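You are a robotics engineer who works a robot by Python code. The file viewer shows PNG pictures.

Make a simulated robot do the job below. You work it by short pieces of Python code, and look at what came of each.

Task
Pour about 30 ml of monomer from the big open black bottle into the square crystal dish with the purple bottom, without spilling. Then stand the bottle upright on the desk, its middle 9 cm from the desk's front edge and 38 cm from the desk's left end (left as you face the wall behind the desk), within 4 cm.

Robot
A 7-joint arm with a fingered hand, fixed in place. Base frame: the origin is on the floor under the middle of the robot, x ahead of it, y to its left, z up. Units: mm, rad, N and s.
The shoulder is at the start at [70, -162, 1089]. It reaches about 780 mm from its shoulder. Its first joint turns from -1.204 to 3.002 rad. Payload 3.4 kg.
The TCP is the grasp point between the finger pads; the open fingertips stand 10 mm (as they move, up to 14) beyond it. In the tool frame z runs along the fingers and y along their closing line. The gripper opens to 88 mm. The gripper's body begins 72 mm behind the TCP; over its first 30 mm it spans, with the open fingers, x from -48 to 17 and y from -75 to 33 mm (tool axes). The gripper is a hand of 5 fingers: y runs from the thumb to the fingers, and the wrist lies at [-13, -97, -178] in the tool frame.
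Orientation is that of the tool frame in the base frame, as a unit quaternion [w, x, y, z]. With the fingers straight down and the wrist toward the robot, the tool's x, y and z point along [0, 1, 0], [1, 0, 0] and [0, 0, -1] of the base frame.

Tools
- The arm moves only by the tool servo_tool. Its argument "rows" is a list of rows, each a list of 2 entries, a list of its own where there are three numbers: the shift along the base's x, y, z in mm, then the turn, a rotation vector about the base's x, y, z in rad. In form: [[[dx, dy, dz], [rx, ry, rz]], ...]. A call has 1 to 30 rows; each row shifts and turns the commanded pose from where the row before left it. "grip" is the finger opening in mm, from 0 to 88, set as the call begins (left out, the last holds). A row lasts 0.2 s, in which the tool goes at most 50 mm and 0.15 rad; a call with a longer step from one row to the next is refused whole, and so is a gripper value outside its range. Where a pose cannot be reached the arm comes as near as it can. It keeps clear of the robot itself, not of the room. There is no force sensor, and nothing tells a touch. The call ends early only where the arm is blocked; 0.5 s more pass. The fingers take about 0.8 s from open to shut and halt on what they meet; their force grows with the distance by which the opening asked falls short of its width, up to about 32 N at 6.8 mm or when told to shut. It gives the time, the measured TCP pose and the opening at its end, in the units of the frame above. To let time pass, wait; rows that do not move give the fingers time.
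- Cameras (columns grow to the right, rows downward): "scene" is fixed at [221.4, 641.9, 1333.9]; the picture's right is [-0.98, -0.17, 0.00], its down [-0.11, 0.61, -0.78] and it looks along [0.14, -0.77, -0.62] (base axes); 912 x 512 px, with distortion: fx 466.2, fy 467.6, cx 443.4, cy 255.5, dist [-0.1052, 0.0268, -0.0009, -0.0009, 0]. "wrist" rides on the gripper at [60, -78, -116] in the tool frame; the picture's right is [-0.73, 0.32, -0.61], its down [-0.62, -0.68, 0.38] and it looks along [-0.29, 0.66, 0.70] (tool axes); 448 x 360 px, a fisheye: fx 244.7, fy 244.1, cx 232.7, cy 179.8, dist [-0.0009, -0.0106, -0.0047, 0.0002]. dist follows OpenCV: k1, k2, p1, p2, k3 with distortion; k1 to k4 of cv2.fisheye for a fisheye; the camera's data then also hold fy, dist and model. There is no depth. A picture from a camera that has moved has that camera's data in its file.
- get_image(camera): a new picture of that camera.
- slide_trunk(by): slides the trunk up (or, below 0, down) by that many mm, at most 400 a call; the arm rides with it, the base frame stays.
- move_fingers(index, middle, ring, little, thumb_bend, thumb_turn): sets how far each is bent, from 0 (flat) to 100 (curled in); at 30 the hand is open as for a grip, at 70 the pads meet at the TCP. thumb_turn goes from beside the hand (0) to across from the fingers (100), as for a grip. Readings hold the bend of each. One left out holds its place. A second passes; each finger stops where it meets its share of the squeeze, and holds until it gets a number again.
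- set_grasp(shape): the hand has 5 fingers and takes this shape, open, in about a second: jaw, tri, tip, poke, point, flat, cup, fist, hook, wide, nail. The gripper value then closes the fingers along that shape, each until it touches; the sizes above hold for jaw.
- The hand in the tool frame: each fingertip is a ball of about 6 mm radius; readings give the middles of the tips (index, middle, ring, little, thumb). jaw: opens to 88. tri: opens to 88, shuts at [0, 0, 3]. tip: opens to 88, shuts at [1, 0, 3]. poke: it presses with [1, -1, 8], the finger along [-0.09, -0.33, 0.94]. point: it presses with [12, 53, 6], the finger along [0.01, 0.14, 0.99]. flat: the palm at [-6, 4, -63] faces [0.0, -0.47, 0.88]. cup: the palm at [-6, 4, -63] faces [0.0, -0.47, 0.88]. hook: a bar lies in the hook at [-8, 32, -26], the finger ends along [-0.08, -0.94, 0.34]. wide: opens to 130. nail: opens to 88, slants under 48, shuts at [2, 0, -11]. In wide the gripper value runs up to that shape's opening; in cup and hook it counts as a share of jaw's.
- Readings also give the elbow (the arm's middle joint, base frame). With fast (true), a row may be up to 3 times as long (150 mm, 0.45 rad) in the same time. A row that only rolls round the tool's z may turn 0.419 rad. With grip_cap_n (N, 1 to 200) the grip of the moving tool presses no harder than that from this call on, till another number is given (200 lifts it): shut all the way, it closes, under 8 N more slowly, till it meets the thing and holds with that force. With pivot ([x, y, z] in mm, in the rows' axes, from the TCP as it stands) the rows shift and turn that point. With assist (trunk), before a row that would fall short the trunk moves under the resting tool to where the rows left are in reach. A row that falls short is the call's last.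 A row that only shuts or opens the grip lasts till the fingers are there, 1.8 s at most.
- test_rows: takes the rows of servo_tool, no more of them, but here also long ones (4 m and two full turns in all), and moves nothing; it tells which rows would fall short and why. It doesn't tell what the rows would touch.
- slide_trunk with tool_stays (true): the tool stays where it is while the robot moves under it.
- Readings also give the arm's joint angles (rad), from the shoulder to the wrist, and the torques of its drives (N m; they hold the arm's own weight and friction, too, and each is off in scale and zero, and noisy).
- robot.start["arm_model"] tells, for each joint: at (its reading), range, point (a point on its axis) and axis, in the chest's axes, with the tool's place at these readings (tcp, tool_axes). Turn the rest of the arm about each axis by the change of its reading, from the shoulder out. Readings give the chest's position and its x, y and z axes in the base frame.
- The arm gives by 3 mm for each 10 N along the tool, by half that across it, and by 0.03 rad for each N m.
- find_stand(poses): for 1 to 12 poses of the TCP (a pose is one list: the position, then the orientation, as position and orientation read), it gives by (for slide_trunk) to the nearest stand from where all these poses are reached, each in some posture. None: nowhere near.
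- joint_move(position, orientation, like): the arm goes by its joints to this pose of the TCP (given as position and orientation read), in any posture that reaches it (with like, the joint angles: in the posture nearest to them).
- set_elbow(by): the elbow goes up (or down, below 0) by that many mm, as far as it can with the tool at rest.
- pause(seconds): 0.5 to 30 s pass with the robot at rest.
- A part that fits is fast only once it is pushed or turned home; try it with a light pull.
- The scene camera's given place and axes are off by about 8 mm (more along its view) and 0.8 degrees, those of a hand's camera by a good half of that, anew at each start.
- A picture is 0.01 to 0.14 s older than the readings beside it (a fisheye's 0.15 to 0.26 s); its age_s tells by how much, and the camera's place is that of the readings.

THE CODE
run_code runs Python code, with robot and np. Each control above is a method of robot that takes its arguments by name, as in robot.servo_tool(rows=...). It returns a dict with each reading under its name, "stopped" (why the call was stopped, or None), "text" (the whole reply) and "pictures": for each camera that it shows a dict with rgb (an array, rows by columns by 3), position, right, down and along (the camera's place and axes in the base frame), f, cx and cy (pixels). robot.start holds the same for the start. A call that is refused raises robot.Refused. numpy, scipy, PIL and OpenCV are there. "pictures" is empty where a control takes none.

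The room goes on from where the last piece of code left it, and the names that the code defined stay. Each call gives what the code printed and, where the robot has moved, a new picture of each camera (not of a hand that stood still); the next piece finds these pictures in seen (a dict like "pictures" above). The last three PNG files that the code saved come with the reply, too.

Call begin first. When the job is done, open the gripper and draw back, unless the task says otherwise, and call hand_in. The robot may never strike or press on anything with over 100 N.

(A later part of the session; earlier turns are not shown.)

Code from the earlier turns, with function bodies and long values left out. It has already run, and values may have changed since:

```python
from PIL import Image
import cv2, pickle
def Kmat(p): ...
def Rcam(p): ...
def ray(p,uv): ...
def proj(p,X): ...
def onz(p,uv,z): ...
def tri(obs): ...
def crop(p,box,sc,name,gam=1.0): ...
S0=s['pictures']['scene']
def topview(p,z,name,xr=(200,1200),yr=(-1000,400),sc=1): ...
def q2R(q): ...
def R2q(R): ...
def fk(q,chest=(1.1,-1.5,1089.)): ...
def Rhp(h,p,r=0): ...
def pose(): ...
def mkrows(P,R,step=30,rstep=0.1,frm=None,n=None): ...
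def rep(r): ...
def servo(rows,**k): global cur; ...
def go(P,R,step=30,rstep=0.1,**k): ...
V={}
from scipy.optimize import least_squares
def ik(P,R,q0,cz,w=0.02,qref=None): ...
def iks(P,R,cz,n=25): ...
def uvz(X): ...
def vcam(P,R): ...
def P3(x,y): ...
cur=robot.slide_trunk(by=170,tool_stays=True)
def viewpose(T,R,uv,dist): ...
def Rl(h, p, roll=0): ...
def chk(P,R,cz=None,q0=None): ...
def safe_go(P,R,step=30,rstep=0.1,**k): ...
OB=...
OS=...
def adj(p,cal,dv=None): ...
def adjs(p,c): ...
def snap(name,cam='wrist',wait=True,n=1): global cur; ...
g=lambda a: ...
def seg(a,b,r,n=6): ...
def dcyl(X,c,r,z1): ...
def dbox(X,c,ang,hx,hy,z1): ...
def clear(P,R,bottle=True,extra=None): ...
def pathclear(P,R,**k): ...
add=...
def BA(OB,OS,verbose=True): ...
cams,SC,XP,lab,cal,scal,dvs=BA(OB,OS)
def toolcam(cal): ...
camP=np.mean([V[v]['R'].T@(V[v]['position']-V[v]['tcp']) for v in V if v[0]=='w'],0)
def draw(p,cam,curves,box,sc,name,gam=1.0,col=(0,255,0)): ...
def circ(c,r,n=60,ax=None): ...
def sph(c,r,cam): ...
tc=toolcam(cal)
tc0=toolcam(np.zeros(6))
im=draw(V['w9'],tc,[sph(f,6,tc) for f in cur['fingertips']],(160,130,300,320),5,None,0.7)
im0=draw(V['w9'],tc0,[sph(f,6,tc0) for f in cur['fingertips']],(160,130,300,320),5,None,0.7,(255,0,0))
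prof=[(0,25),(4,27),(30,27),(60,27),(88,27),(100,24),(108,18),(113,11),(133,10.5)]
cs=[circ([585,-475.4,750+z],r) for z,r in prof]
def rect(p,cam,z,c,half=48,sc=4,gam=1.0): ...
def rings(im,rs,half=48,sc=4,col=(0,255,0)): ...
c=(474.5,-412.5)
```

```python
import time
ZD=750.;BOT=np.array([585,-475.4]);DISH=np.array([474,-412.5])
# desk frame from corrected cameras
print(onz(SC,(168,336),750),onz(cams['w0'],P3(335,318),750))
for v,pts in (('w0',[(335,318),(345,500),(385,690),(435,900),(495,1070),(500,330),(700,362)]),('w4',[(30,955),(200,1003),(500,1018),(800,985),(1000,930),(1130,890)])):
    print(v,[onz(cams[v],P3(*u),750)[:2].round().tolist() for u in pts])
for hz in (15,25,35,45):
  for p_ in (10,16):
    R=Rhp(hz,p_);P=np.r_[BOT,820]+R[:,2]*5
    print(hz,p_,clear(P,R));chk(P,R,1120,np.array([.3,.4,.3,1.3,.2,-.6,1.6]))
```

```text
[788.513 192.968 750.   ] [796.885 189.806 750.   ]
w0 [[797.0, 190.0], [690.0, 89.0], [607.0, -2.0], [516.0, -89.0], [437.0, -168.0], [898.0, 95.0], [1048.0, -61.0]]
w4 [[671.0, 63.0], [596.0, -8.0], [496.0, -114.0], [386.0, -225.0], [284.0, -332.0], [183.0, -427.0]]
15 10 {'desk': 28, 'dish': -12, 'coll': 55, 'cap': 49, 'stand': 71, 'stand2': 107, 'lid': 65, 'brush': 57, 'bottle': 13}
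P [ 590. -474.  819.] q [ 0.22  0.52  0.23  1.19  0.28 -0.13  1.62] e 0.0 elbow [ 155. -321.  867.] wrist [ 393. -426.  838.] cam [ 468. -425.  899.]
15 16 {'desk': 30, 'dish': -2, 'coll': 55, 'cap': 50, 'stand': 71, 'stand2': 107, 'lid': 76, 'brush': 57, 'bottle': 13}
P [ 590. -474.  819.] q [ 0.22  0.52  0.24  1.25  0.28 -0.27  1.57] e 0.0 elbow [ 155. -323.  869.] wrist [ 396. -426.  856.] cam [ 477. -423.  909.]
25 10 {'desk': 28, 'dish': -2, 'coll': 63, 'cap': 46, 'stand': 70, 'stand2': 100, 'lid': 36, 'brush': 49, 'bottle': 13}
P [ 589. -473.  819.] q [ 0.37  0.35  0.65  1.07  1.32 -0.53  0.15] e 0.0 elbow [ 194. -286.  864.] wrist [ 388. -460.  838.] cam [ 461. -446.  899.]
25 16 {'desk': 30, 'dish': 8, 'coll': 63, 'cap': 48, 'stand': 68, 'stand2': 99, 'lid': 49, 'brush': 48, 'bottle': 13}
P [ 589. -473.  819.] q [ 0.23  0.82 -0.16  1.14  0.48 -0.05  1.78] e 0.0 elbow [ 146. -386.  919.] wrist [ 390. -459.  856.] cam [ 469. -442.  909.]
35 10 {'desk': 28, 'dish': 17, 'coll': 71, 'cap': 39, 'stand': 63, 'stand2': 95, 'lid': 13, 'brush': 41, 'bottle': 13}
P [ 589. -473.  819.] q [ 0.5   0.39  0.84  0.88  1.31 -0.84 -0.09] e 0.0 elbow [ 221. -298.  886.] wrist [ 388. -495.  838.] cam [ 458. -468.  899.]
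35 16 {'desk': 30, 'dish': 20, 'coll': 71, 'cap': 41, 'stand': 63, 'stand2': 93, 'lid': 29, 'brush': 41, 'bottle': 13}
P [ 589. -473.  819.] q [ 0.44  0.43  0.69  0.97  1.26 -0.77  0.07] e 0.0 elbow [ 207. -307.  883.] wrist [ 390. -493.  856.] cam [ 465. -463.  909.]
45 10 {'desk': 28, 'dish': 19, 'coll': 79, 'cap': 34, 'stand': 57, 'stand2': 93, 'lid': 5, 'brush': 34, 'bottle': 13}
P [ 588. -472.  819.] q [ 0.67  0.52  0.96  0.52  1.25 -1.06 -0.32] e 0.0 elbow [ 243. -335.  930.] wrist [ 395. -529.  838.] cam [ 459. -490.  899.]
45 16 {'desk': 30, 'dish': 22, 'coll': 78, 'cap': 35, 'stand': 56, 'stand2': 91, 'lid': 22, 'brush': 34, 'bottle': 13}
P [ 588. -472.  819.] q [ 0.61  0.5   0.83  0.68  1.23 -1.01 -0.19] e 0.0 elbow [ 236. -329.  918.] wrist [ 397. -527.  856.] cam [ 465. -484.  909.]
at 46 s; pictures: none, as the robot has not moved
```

```python
RG=Rhp(36,16);PG=np.r_[BOT,821]+np.r_[RG[:2,2],0]*5
p0,R0=pose()
P1=p0+[0,-20,70];print(pathclear(P1,R0));safe_go(P1,R0)
Ppre=PG-np.r_[RG[:2,2],0]*85+[0,0,30];print(Ppre,pathclear(Ppre,RG))
if min(pathclear(Ppre,RG).values())>15: safe_go(Ppre,RG,step=20,rstep=0.08)
T_=[]
for i in range(6):
    r=robot.pause(seconds=0.5);print(r['joint torques'],r['position'],r['joint angles'])
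cur=r
p=snap('w10',n=3);crop(p,(0,0,448,360),3,'a.png')
```

```text
{'desk': 36, 'dish': 28, 'coll': 171, 'cap': 222, 'stand': 198, 'stand2': 195, 'lid': 38, 'brush': 242, 'bottle': 131}
t 46.7 stop None pos [400.2, -451.4, 871.2] gap 87.9 q [-0.22, 0.618, 0.463, 2.128, 0.192, -1.415, 1.377] elbow [42.7, -352.0, 911.4] chest 1158.2
  err [0.1 0.1 0.9] [0. 0. 0.]
[ 522.786 -520.601  851.   ] {'desk': 63, 'dish': 50, 'coll': 153, 'cap': 91, 'stand': 51, 'stand2': 60, 'lid': 48, 'brush': 118, 'bottle': 53}
t 49.6 stop None pos [523.6, -521.1, 849.7] gap 87.9 q [0.169, 0.684, 0.452, 0.974, 1.819, -0.661, -0.014] elbow [134.9, -366.3, 936.4] chest 1159.3
  err [-0.814  0.499  1.3  ] [-0.035 -0.079  0.072]
[5.01, 10.73, 3.18, 4.65, 0.43, 0.29, 0.04] [523.4, -521.3, 849.8] [0.168, 0.684, 0.452, 0.977, 1.815, -0.658, -0.009]
[5.49, 10.9, 2.68, 4.91, 0.49, 0.27, -0.06] [523.3, -521.3, 849.8] [0.168, 0.684, 0.452, 0.977, 1.815, -0.658, -0.007]
[5.38, 10.51, 2.8, 4.7, 0.51, 0.2, -0.08] [523.3, -521.4, 849.8] [0.168, 0.684, 0.452, 0.977, 1.815, -0.658, -0.007]
[5.72, 10.83, 2.8, 4.53, 0.48, 0.18, -0.01] [523.3, -521.3, 849.8] [0.168, 0.684, 0.452, 0.977, 1.815, -0.658, -0.007]
[5.72, 10.69, 2.9, 4.45, 0.51, 0.25, -0.01] [523.3, -521.3, 849.8] [0.168, 0.684, 0.452, 0.977, 1.815, -0.658, -0.007]
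[5.52, 10.47, 3.38, 4.71, 0.53, 0.27, -0.02] [523.3, -521.3, 849.8] [0.168, 0.684, 0.452, 0.977, 1.815, -0.658, -0.007]
at 53 s; pictures: scene, wrist, a.png
```

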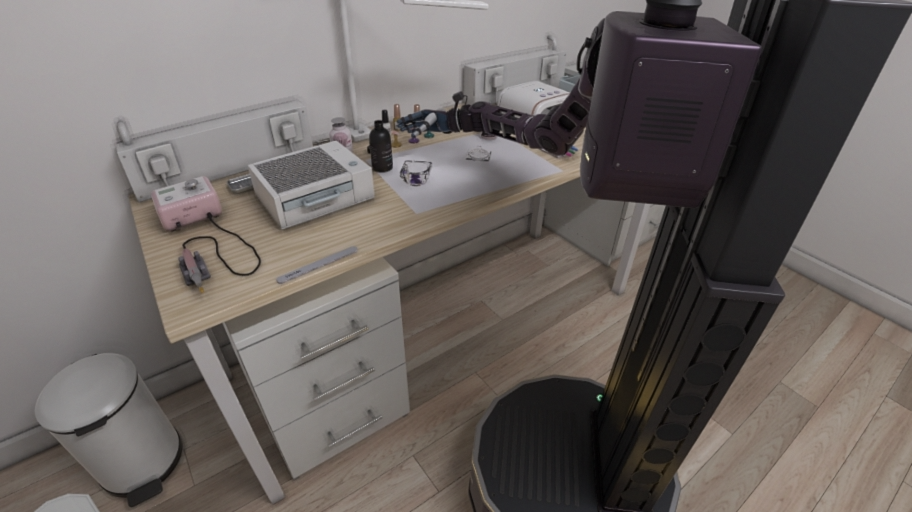

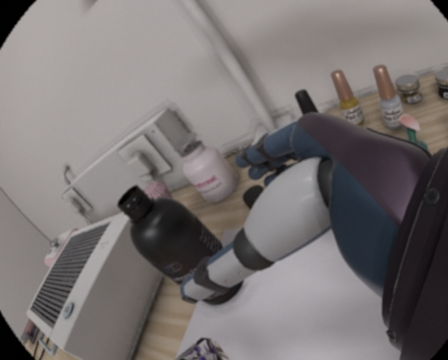

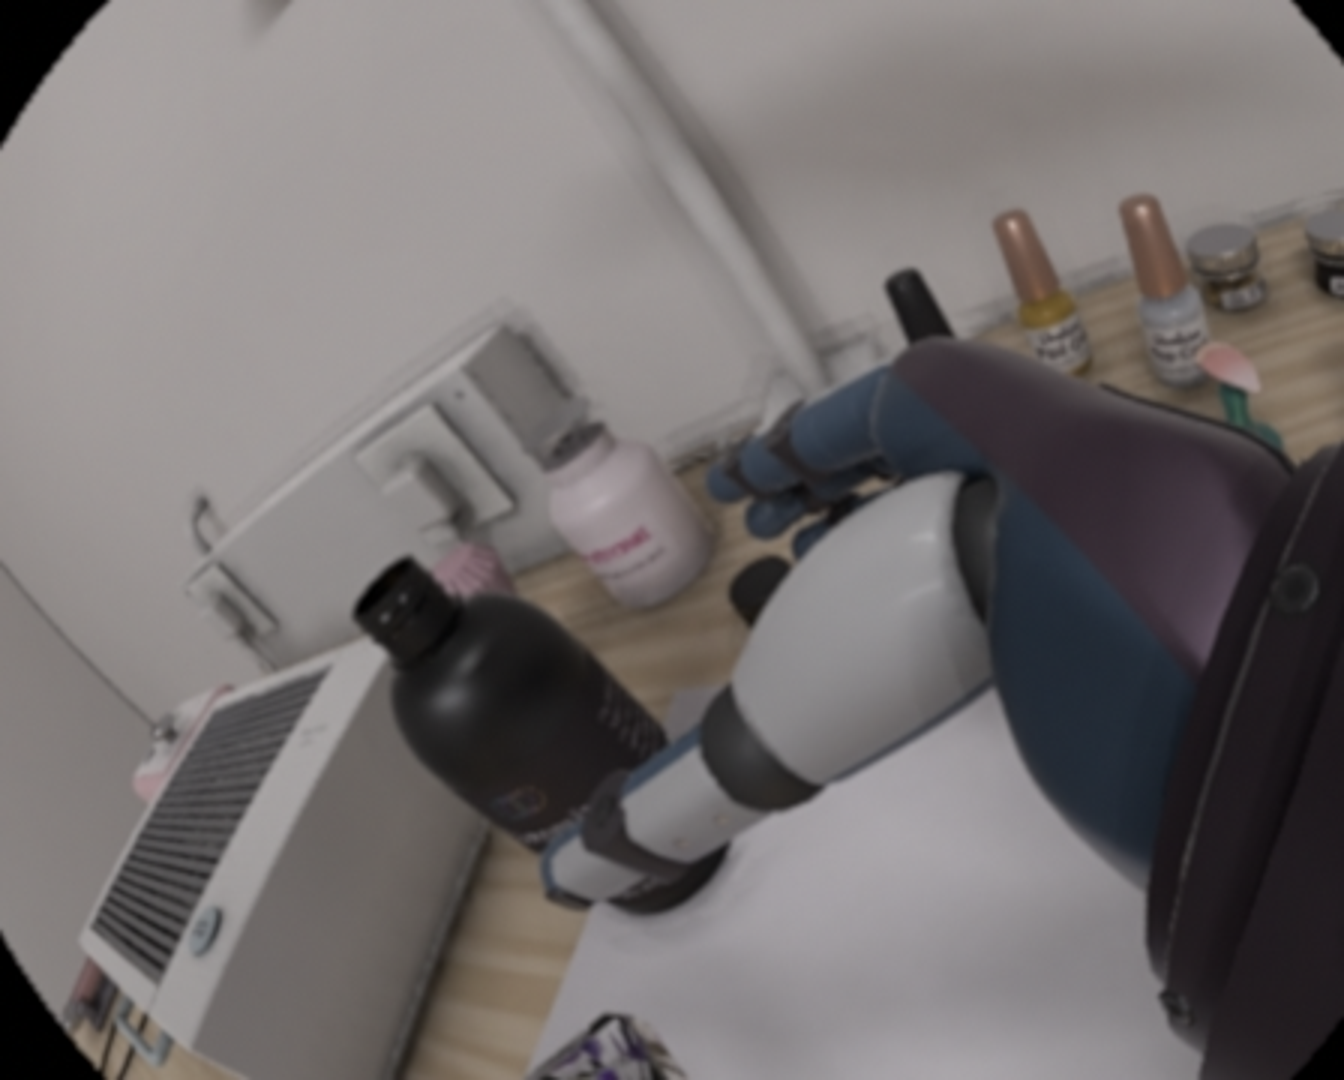

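```python
prof=[(0,25),(4,28.3),(30,28.3),(60,28.3),(90,28.3),(100,26.3),(108,21),(114,12.5),(134,11)]
cs=[circ([585,-475.4,750+z],r) for z,r in prof]
draw(V['w10'],adj(V['w10'],cal),cs,(100,170,270,320),6,'a.png',0.6)
Pm=PG-np.r_[RG[:2,2],0]*45+[0,0,8]
print(pathclear(Pm,RG));safe_go(Pm,RG,step=12)
print(pathclear(PG,RG));safe_go(PG,RG,step=8)
p=snap('w11',n=3);draw(p,adj(p,cal),cs,(80,60,330,330),4,'b.png',0.6)
crop(robot.get_image(camera='scene')['pictures']['scene'],(330,80,530,220),6,'c.png')
```

```text
{'desk': 41, 'dish': 26, 'coll': 115, 'cap': 59, 'stand': 45, 'stand2': 59, 'lid': 26, 'brush': 80, 'bottle': 25}
t 54.5 stop None pos [552.4, -497.1, 830.9] gap 87.9 q [0.279, 0.618, 0.41, 0.878, 1.792, -0.634, -0.096] elbow [162.7, -351.1, 929.0] chest 1159.3
  err [ 1.493 -0.901 -1.9  ] [-0.006 -0.166  0.051]
{'desk': 33, 'dish': 22, 'coll': 72, 'cap': 41, 'stand': 49, 'stand2': 70, 'lid': 27, 'brush': 40, 'bottle': 13}
t 56.3 stop None pos [590.8, -472.5, 819.1] gap 87.9 q [0.422, 0.555, 0.382, 0.742, 1.777, -0.611, -0.202] elbow [199.3, -335.9, 933.7] chest 1159.3
  err [-1.912 -0.075  1.9  ] [-0.103  0.429  0.166]
at 57 s; pictures: scene, wrist, a.png, b.png, c.png
```

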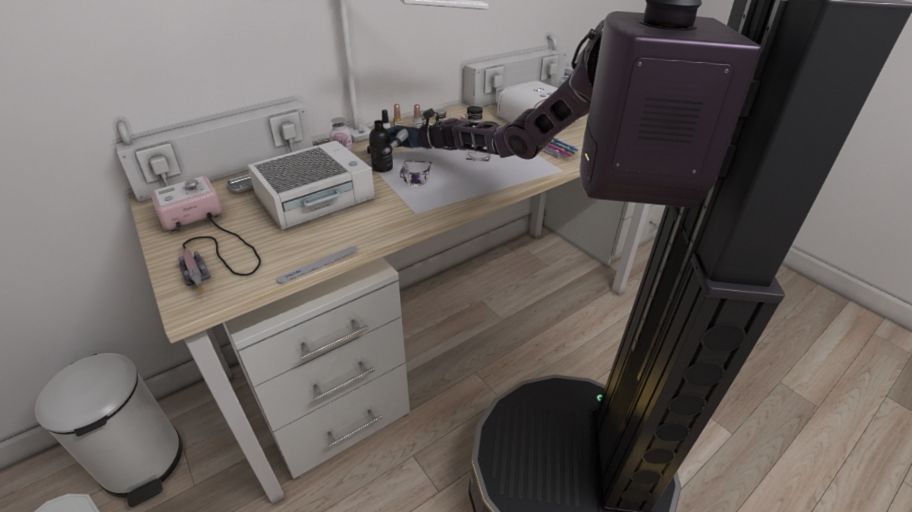

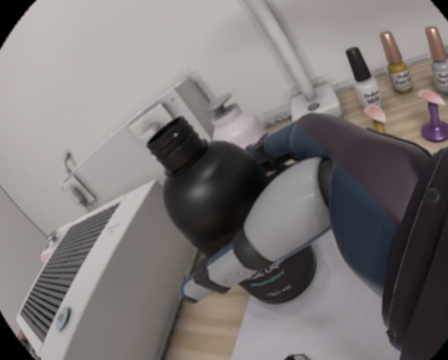

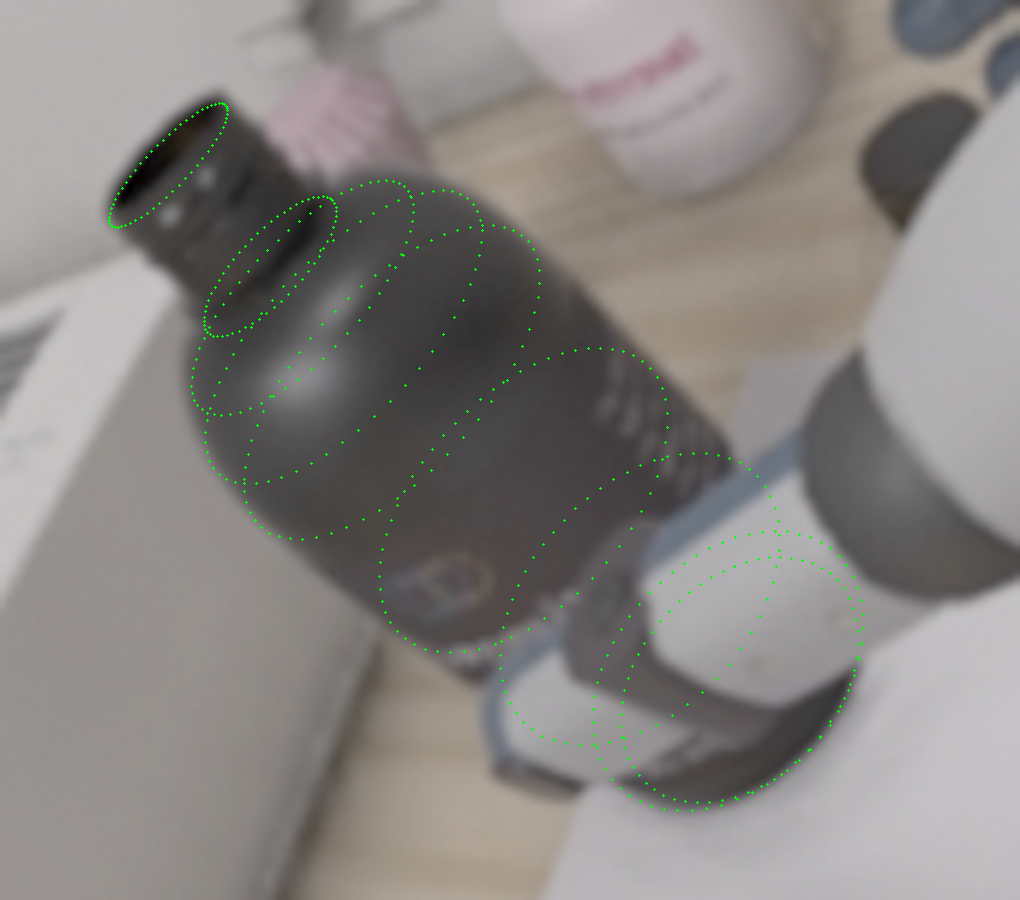

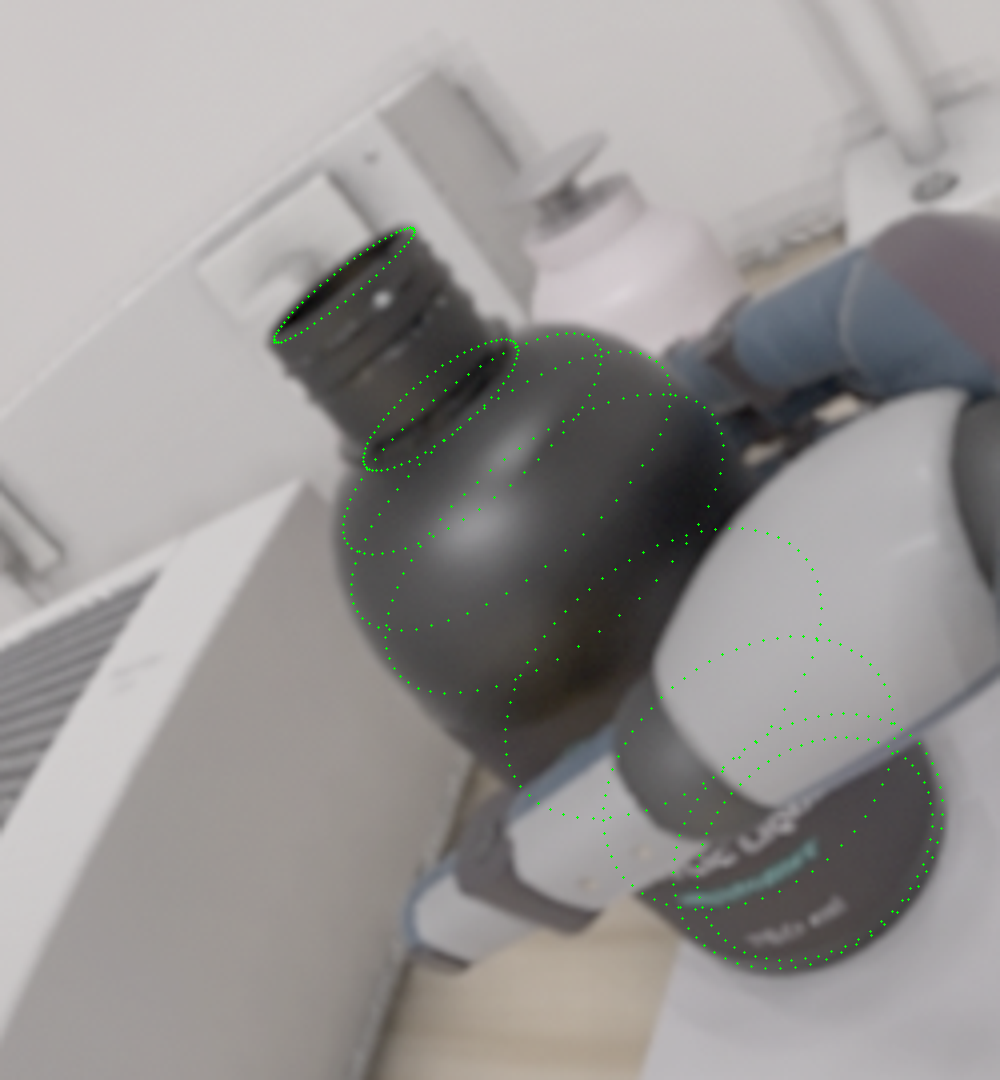

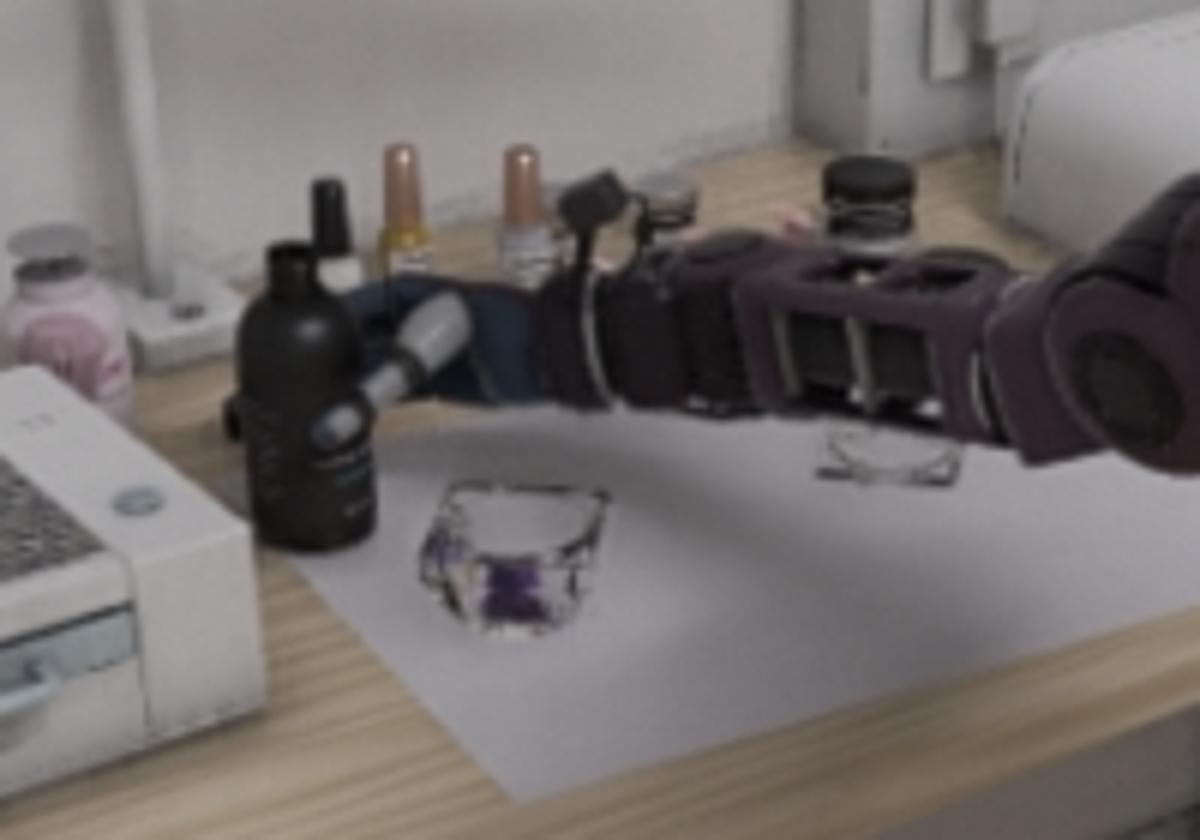

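```python
Z=[[0,0,0],[0,0,0]]
servo([Z]*3,grip=68);rep(cur);print(cur['fingertips'],cur['bend'])
servo([Z]*8,grip=0,grip_cap_n=6);rep(cur);print(cur['fingertips'],cur['bend'])
p=snap('w12',n=2);print(cur['finger_gap'],cur['fingertips']);draw(p,adj(p,cal),cs,(80,60,330,330),4,'b.png',0.6)
```

```text
t 58.2 stop None pos [590.7, -472.7, 819.2] gap 69.4 q [0.422, 0.557, 0.382, 0.742, 1.777, -0.611, -0.202] elbow [199.3, -335.9, 933.7] chest 1159.3
[[5.1, 40.0, 3.2], [-9.1, 40.2, 3.7], [-23.2, 39.6, -0.5], [-36.6, 39.9, -12.6], [0.1, -40.9, 3.1]] [39.0, 39.0, 39.0, 40.0, 38.0, 98.0]
t 60.6 stop None pos [590.8, -472.7, 819.1] gap 49.3 q [0.422, 0.555, 0.382, 0.742, 1.777, -0.611, -0.204] elbow [199.3, -335.9, 933.7] chest 1159.3
[[4.6, 27.0, 2.6], [-9.0, 28.5, 2.7], [-22.5, 30.8, -0.3], [-35.2, 25.9, -9.9], [0.1, -33.9, 3.0]] [51.0, 50.0, 48.0, 53.0, 45.0, 99.0]
49.3 [[4.6, 27.0, 2.6], [-9.0, 28.5, 2.7], [-22.5, 30.8, -0.3], [-35.2, 25.9, -9.9], [0.1, -33.9, 3.0]]
at 61 s; pictures: scene, wrist, b.png
```

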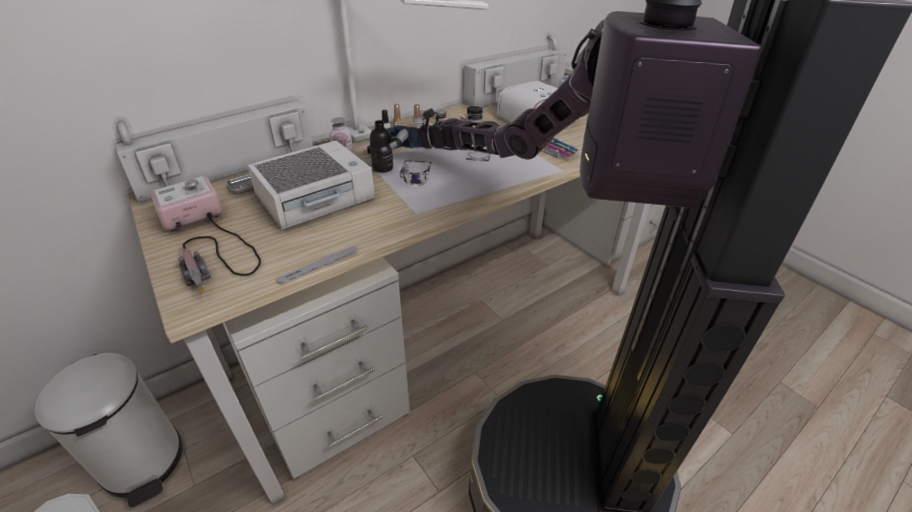

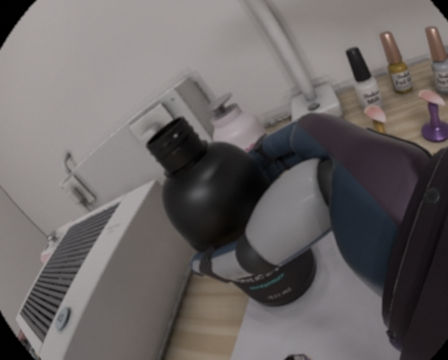

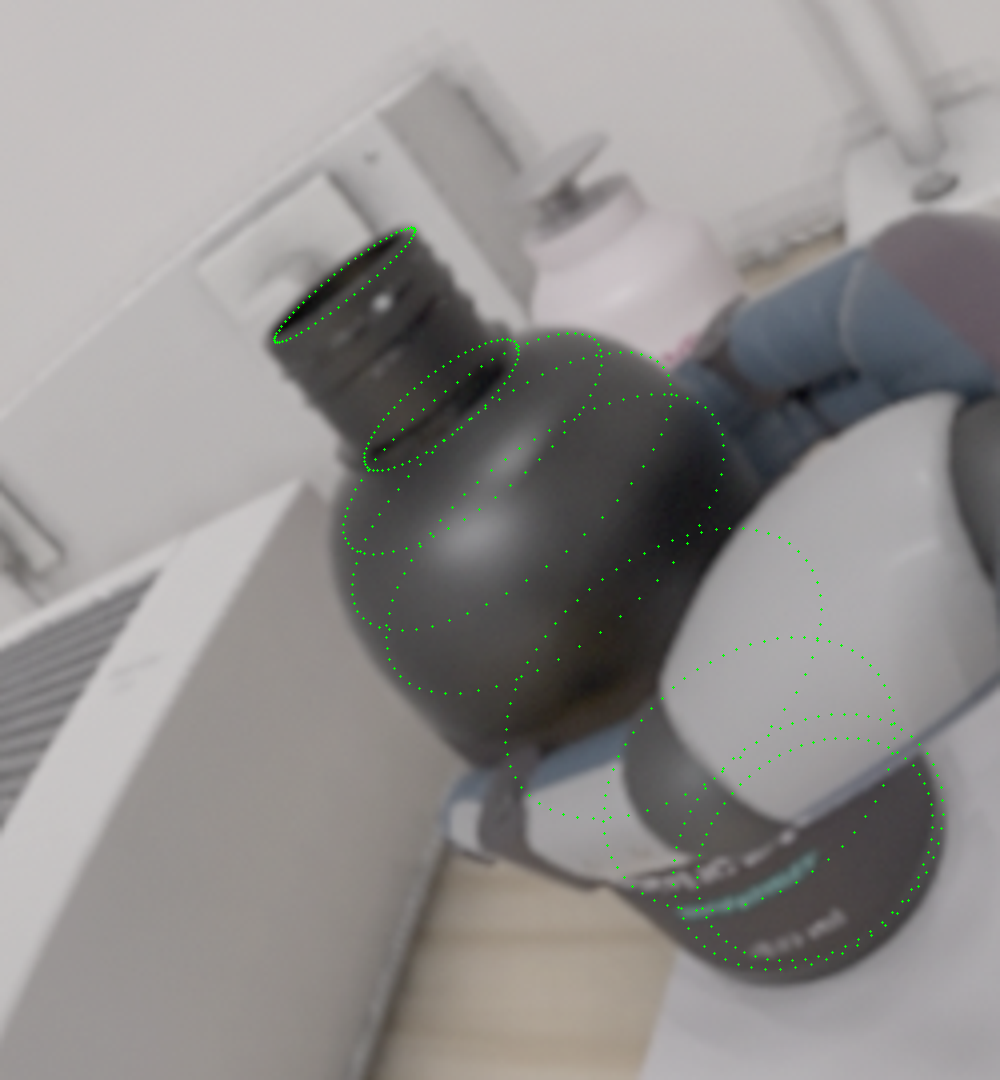

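```python
servo([Z]*6,grip=0,grip_cap_n=20);rep(cur);print(cur['fingertips'],cur['bend'])
p=snap('w13',n=2);draw(p,adj(p,cal),cs,(80,60,330,330),4,'a.png',0.6)
```

```text
t 62.5 stop None pos [590.7, -472.9, 819.1] gap 44.3 q [0.422, 0.555, 0.382, 0.742, 1.777, -0.611, -0.206] elbow [199.3, -335.9, 933.7] chest 1159.3
[[4.6, 27.0, 2.6], [-8.4, 28.7, 4.2], [-22.5, 30.8, -0.3], [-35.2, 25.9, -9.9], [0.4, -31.4, 2.8]] [51.0, 50.0, 49.0, 54.0, 49.0, 99.0]
at 63 s; pictures: scene, wrist, a.png
```

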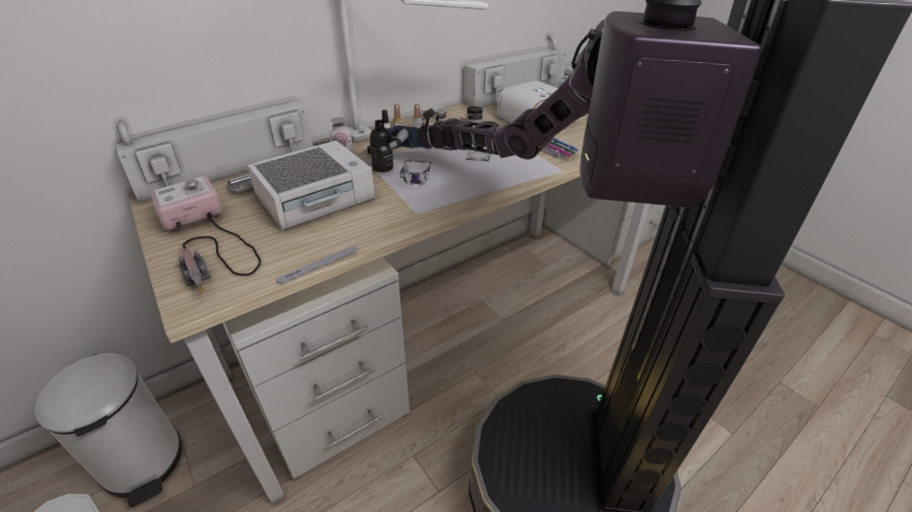

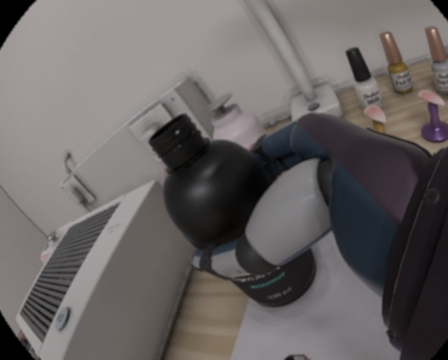

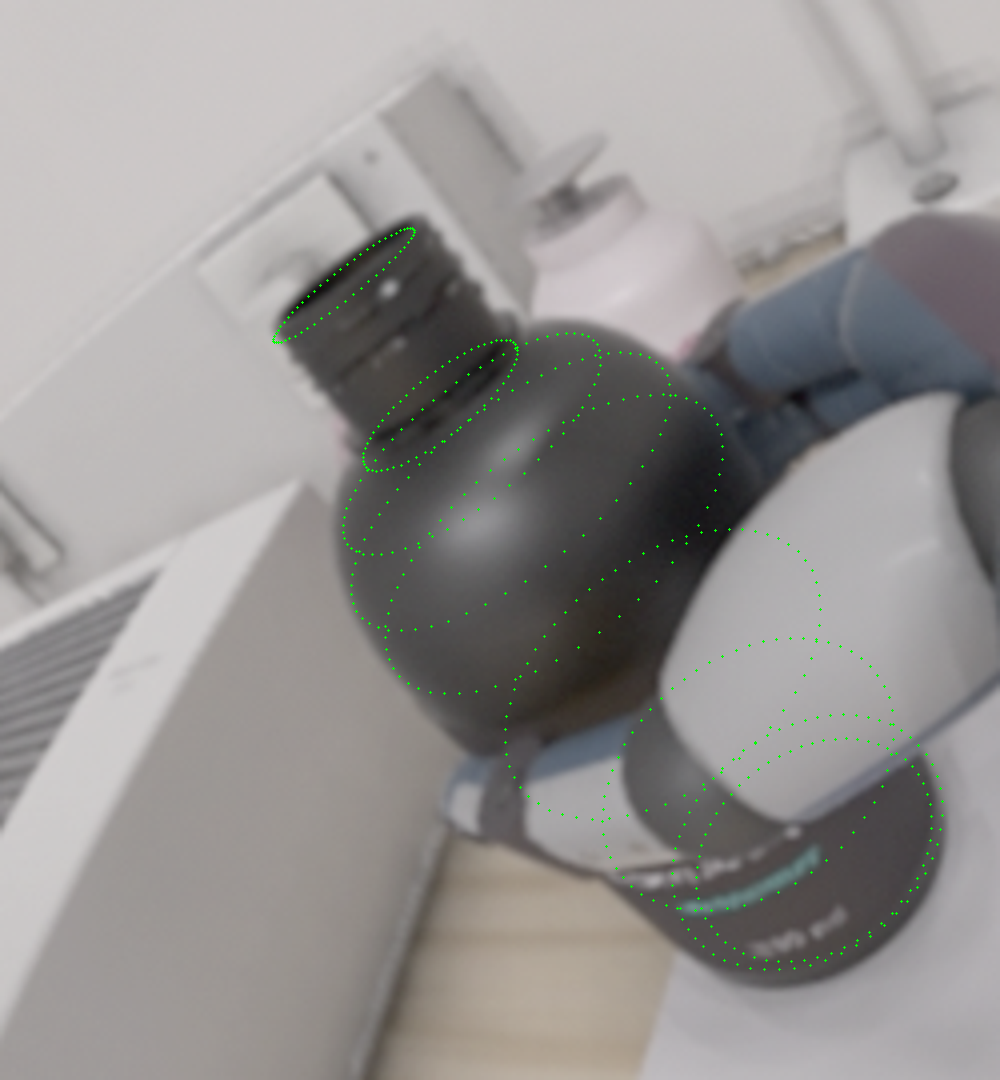

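```python
servo([[[0,0,4],[0,0,0]]]*5);rep(cur)
p=snap('w14',n=2);print(cur['finger_gap'],cur['fingertips'])
d=cv2.absdiff(V['w14']['rgb'],V['w13']['rgb'])
Image.fromarray(np.hstack([V['w13']['rgb'],V['w14']['rgb'],np.clip(d.astype(int)*4,0,255).astype(np.uint8)])).save('a.png')
```

```text
t 65.1 stop None pos [590.2, -472.4, 841.8] gap 42.0 q [0.368, 0.586, 0.333, 0.876, 1.717, -0.567, -0.03] elbow [186.1, -339.8, 933.8] chest 1159.3
42.0 [[4.6, 27.0, 2.6], [-9.8, 27.2, 3.1], [-23.6, 29.3, -0.1], [-34.9, 26.4, -10.2], [0.4, -31.6, 2.2]]
at 66 s; pictures: scene, wrist, a.png
```

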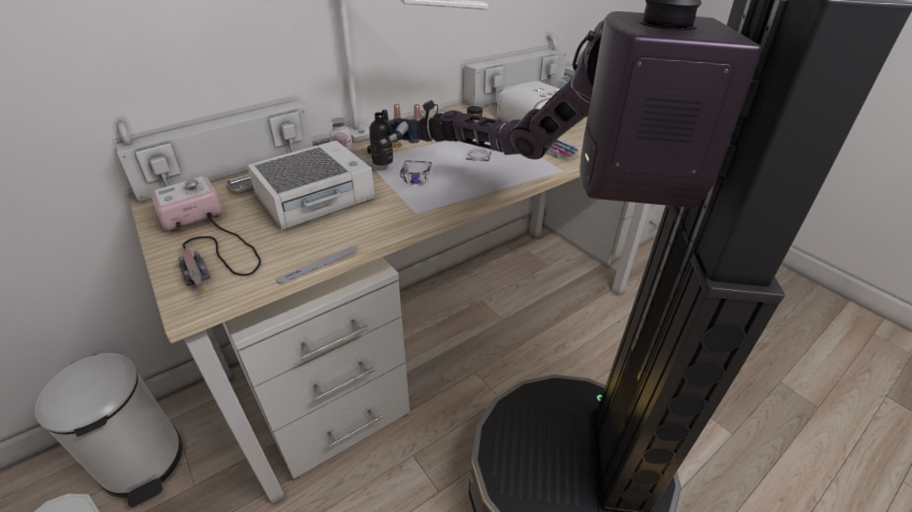

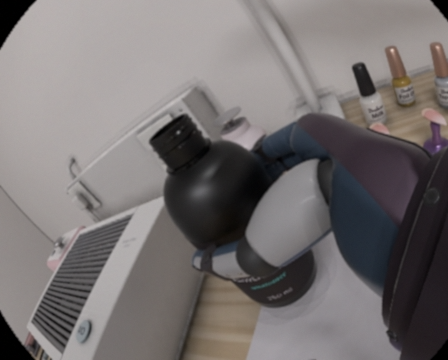

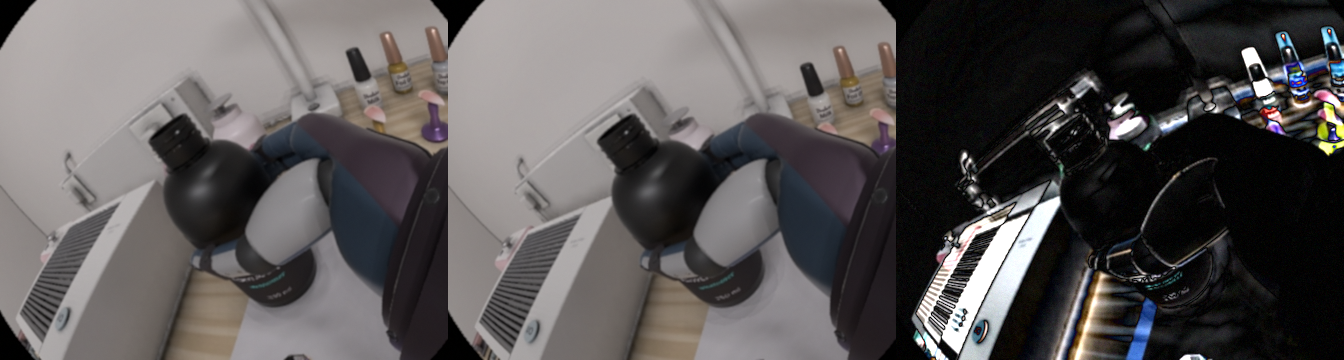

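```python
p0,R0=pose()
go(p0+[-10,-10,70],R0,step=10)
go([500,-510,915],R0,step=12)
p=snap('w15',n=4);print(cur['finger_gap'],cur['fingertips']);crop(p,(120,90,330,320),5,'a.png',0.6)
```

```text
t 67.7 stop None pos [579.4, -483.2, 911.0] gap 42.5 q [0.246, 0.754, 0.227, 1.164, 1.566, -0.492, 0.44] elbow [148.9, -378.6, 951.4] chest 1159.2
  err [0.8 0.8 0.8] [-0.037 -0.181 -0.059]
t 70.3 stop None pos [502.4, -507.9, 915.0] gap 42.5 q [-0.061, 0.78, 0.476, 1.342, 1.681, -0.559, 0.407] elbow [80.3, -387.2, 949.4] chest 1159.2
  err [-2.4 -2.1  0. ] [ 0.049 -0.153  0.007]
42.5 [[5.4, 26.4, 2.9], [-9.8, 27.2, 3.1], [-23.6, 29.3, -0.1], [-35.4, 25.8, -9.3], [-1.2, -31.6, 2.0]]
at 71 s; pictures: scene, wrist, a.png
```

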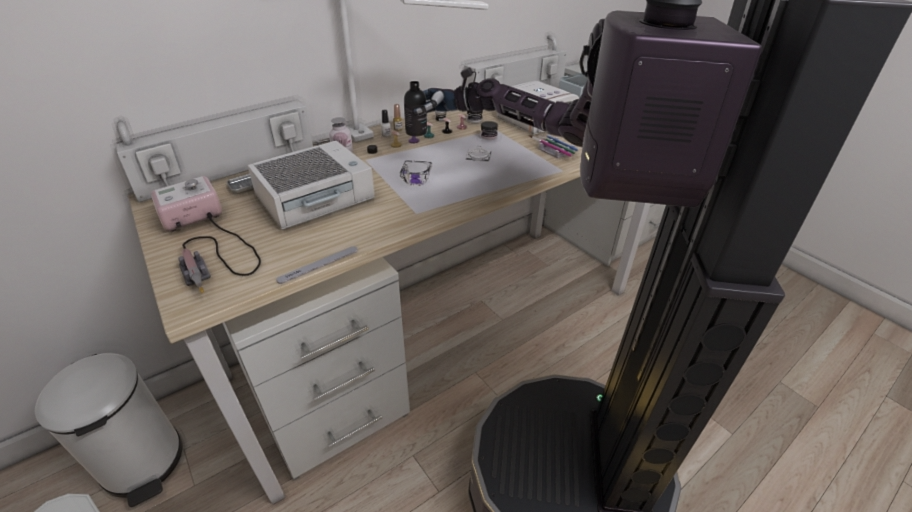

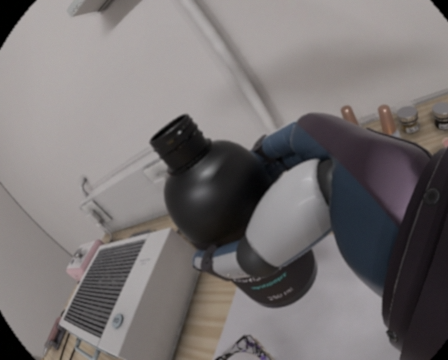

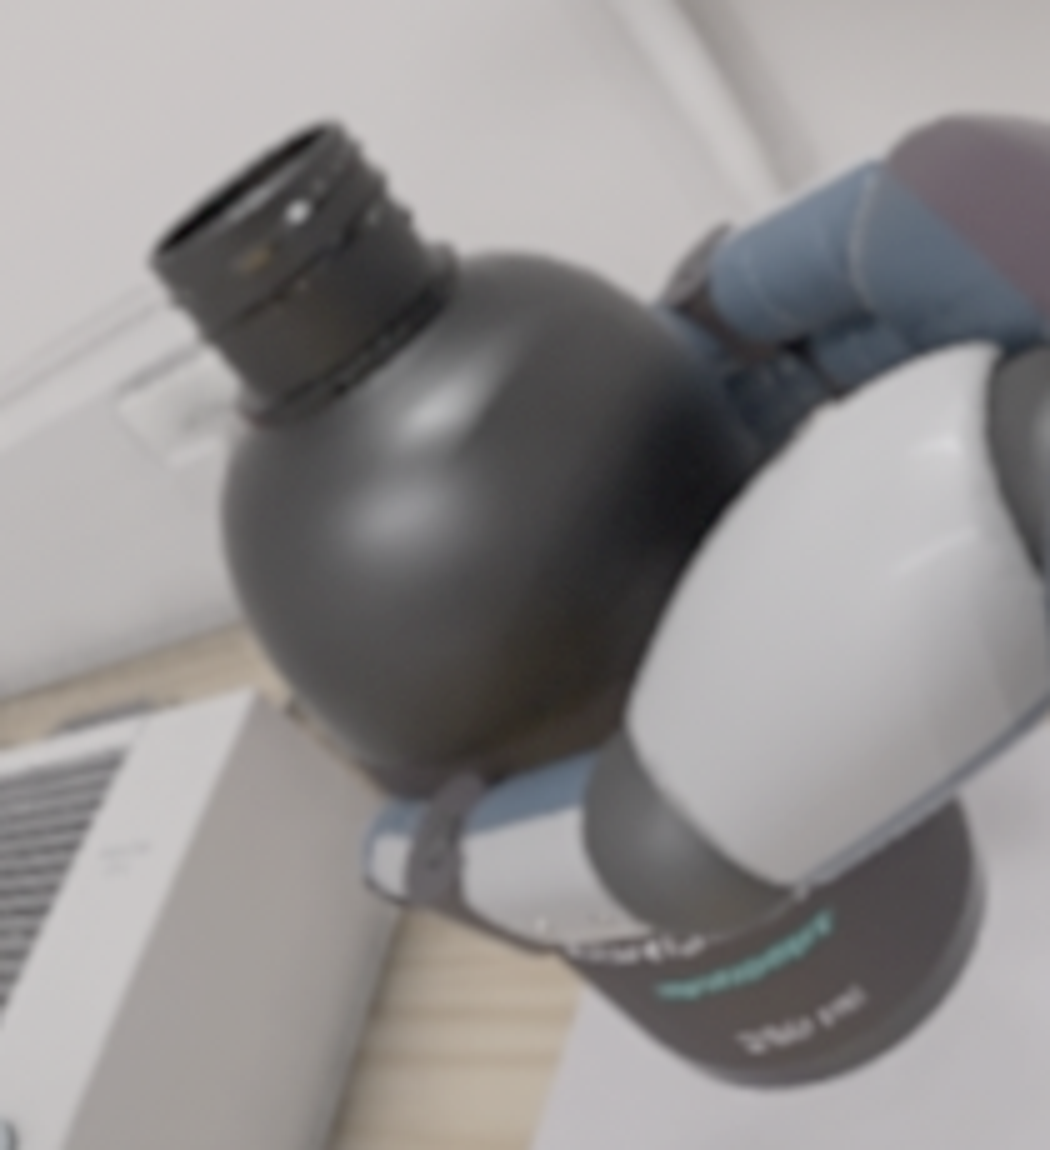

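```python
from scipy.ndimage import map_coordinates,gaussian_filter
def profile(sh):
    R,z1,z2,rn,H,e,rf=sh
    t=np.linspace(0,np.pi/2,7);b=np.c_[R-rf+rf*np.sin(t),rf-rf*np.cos(t)]
    t=np.linspace(0,np.pi/2,16);s_=np.c_[rn+(R-rn)*np.cos(t)**e,z1+(z2-z1)*np.sin(t)**e]
    s_=np.nan_to_num(s_)
    return np.r_[[[-1,0]],b,s_,[[rn,H],[-1,H]]]
def sdf2(rz,pr):
    a=pr[:-1];b=pr[1:];d=b-a;L=(d**2).sum(1)+1e-9
    t=np.clip(((rz[:,None,:]-a)*d).sum(2)/L,0,1);v=rz[:,None,:]-(a+t[...,None]*d);dist=np.linalg.norm(v,axis=2);i=dist.argmin(1);k=np.arange(len(rz))
    sg=np.sign(v[k,i,0]*d[i,1]-v[k,i,1]*d[i,0]);return dist[k,i]*sg
def rays(p,uv):
    x=(uv[:,0]-p['cx'])/p['f'];y=(uv[:,1]-p['cy'])/p['fy'];rd=np.hypot(x,y)+1e-9;k=p['dist'];th=rd.copy()
    for i in range(15): th=rd/(1+k[0]*th**2+k[1]*th**4+k[2]*th**6+k[3]*th**8)
    return np.c_[x/rd*np.sin(th),y/rd*np.sin(th),np.cos(th)]@Rcam(p).T
def raysdf(o,D,base,ax,pr):
    mid=base+ax*67;L=np.linalg.norm(mid-o);t0=np.full(len(D),L)
    for span,n in ((80,21),(8,11),(1.6,7)):
        ts=t0[:,None]+np.linspace(-span,span,n);X=o+D[:,None,:]*ts[...,None]-base;z=X@ax;r=np.linalg.norm(X-z[...,None]*ax,axis=2)
        sd=sdf2(np.c_[r.ravel(),z.ravel()],pr).reshape(z.shape);i=sd.argmin(1);k=np.arange(len(D));t0=ts[k,i]
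    return sd[k,i],z[k,i]
def edges(p,cam,base,ax,pr,tol=2.5,step=2,thr=75):
    g=gaussian_filter(p['rgb'].astype(float).mean(2),0.5)
    m=(g<thr).astype(np.uint8);cs,_=cv2.findContours(m,cv2.RETR_LIST,cv2.CHAIN_APPROX_NONE);pts=np.concatenate([c[:,0,:] for c in cs]).astype(float)[::step]
    c=proj(cam,[base+ax*67])[0];pts=pts[np.linalg.norm(pts-c,axis=1)<150]
    sd,z=raysdf(cam['position'],rays(cam,pts),base,ax,pr);pts=pts[abs(sd)<tol]
    gy,gx=np.gradient(gaussian_filter(g,1));out=[]
    for x,y in pts:
        n=np.array([gx[int(y),int(x)],gy[int(y),int(x)]]);n/=np.linalg.norm(n)+1e-9;t=np.linspace(-4,4,33);v=map_coordinates(g,[y+n[1]*t,x+n[0]*t],order=1)
        a,b=v[:5].mean(),v[-5:].mean()
        if a>62 or b<110: continue
        i=np.argmax(v>(a+b)/2)
        if i==0: continue
        tt=t[i-1]+(t[i]-t[i-1])*((a+b)/2-v[i-1])/(v[i]-v[i-1]);out.append([x+n[0]*tt,y+n[1]*tt])
    return np.array(out)
sh0=np.array([28.8,91,114,11.5,134,1.0,5]);up=np.array([0,0,1.])
b0=np.r_[BOT,750.]
cw={'w8':cams['w8'],'w9':cams['w9'],'w10':adj(V['w10'],cal),'w11':adj(V['w11'],cal)}
E={v:edges(V[v],c,b0,up,profile(sh0)) for v,c in cw.items()}
tc=toolcam(cal)
bt0=V['w11']['R'].T@(b0-V['w11']['tcp']);at0=V['w11']['R'].T@up;print(bt0,at0)
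E['w15']=edges(V['w15'],tc,bt0,at0,profile(sh0),tol=3.5)
print({k:len(v) for k,v in E.items()})
def axv(a): v=np.array([1,a[0],a[1]]);return v/np.linalg.norm(v)
Ds={v:rays(c,E[v]) for v,c in cw.items()};Ds['w15']=rays(tc,E['w15'])
def f(x):
    pr=profile(x[:7]);r=[]
    for i,v in enumerate(cw):
        dv=x[14+3*i:17+3*i];r+=list(raysdf(cw[v]['position']+dv,Ds[v],np.r_[x[7:9],750],up,pr)[0]/0.3)+list(dv/(0.5 if i<2 else 1.2))
    r+=list(raysdf(tc['position'],Ds['w15'],x[9:12],axv(x[12:14]),pr)[0]/0.3)
    return np.array(r)
x0=np.r_[sh0,BOT,bt0,at0[1]/at0[0],at0[2]/at0[0],np.zeros(12)]
res=least_squares(f,x0,loss='soft_l1',diff_step=None,x_scale=np.r_[np.ones(5),.05,np.ones(6),.02,.02,np.ones(12)],max_nfev=25)
x=res.x;print(x,np.sqrt(np.mean(res.fun**2))*.3)
SH=x[:7];BT=x[9:12];AT=axv(x[12:14]);print('axis in world now',V['w15']['R']@AT)
```

```text
[-68.317  -1.351  12.626] [ 0.963  0.003 -0.269]
{'w8': 119, 'w9': 93, 'w10': 63, 'w11': 129, 'w15': 167}
[  28.36    82.37   113.653   11.359  134.51     0.864    6.726  582.634 -474.443  -69.388   -6.172   10.878    0.022   -0.306   -0.237    0.224   -0.001
    0.18    -0.904   -0.206    0.044    1.94    -1.35     0.344    0.286   -0.544] 0.5378756047924129
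axis in world now [-0.008 -0.029  1.   ]
at 71 s; pictures: none, as the robot has not moved
```

```python
def frame(ax):
    a=np.cross(ax,[0.1,0.9,0.3]);a/=np.linalg.norm(a);return np.array([a,np.cross(ax,a),ax]).T
def bcurves(base,ax,idx=None):
    pr=profile(SH)[1:-1];return [circ(base+ax*z,r,50,frame(ax)) for r,z in pr[[0,3,6,7,10,12,14,16,18,20,22,23]]]
im=draw(V['w15'],tc,bcurves(BT,AT),(120,90,330,320),5,None,0.6)
for u in E['w15']: cv2.circle(im,tuple(((u+.5-[120,90])*5).astype(int).tolist()),1,(255,0,0),-1)
Image.fromarray(im).save('a.png')
print(profile(SH).round(1).tolist())
def vol_fn(wall=1.0,rin=None):
    pr=profile(SH)[1:-1];zs=np.arange(1.5,SH[4],0.25)+.125;r=np.interp(zs,pr[:,1]+np.arange(len(pr))*1e-6,pr[:,0])-wall
    rl=r[-1]
    def vol(th,h=0.):
        th=np.radians(th);xm=((SH[4]-zs)*np.cos(th)-rl*np.sin(th)+h)/np.sin(th) # liquid where x<xm (x up-side)
        c=np.clip(xm/r,-1,1);return float((r**2*(np.arcsin(c)+c*np.sqrt(1-c*c)+np.pi/2)).sum()*.25/1000)
    return vol
vol=vol_fn()
for th in (1,30,40,45,50,55,60,65,70,72,74,76,78,80,82,84,86,88,90,92,95): print(th,round(vol(th),1),round(vol(th,2)-vol(th),1))
```

```text
[[-1.0, 0.0], [21.6, 0.0], [23.4, 0.2], [25.0, 0.9], [26.4, 2.0], [27.5, 3.4], [28.1, 5.0], [28.4, 6.7], [28.4, 82.4], [28.3, 86.8], [28.0, 90.4], [27.6, 93.7], [27.1, 96.7], [26.4, 99.6], [25.5, 102.1], [24.5, 104.5], [23.4, 106.6], [22.1, 108.4], [20.7, 110.0], [19.2, 111.3], [17.5, 112.3], [15.7, 113.1], [13.8, 113.5], [11.4, 113.7], [11.4, 134.5], [-1.0, 134.5]]
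1 256.0 0.1
30 254.1 0.7
40 253.1 0.9
45 251.6 1.7
50 248.5 2.6
55 243.6 3.5
60 236.5 4.5
65 226.1 5.8
70 210.1 7.8
72 201.1 8.8
74 189.8 10.1
76 176.1 11.3
78 160.9 11.9
80 145.0 12.2
82 128.7 12.3
84 112.3 12.3
86 96.0 12.2
88 80.0 11.9
90 64.6 11.5
92 50.0 10.8
95 30.4 9.5
at 71 s; pictures: a.png
```

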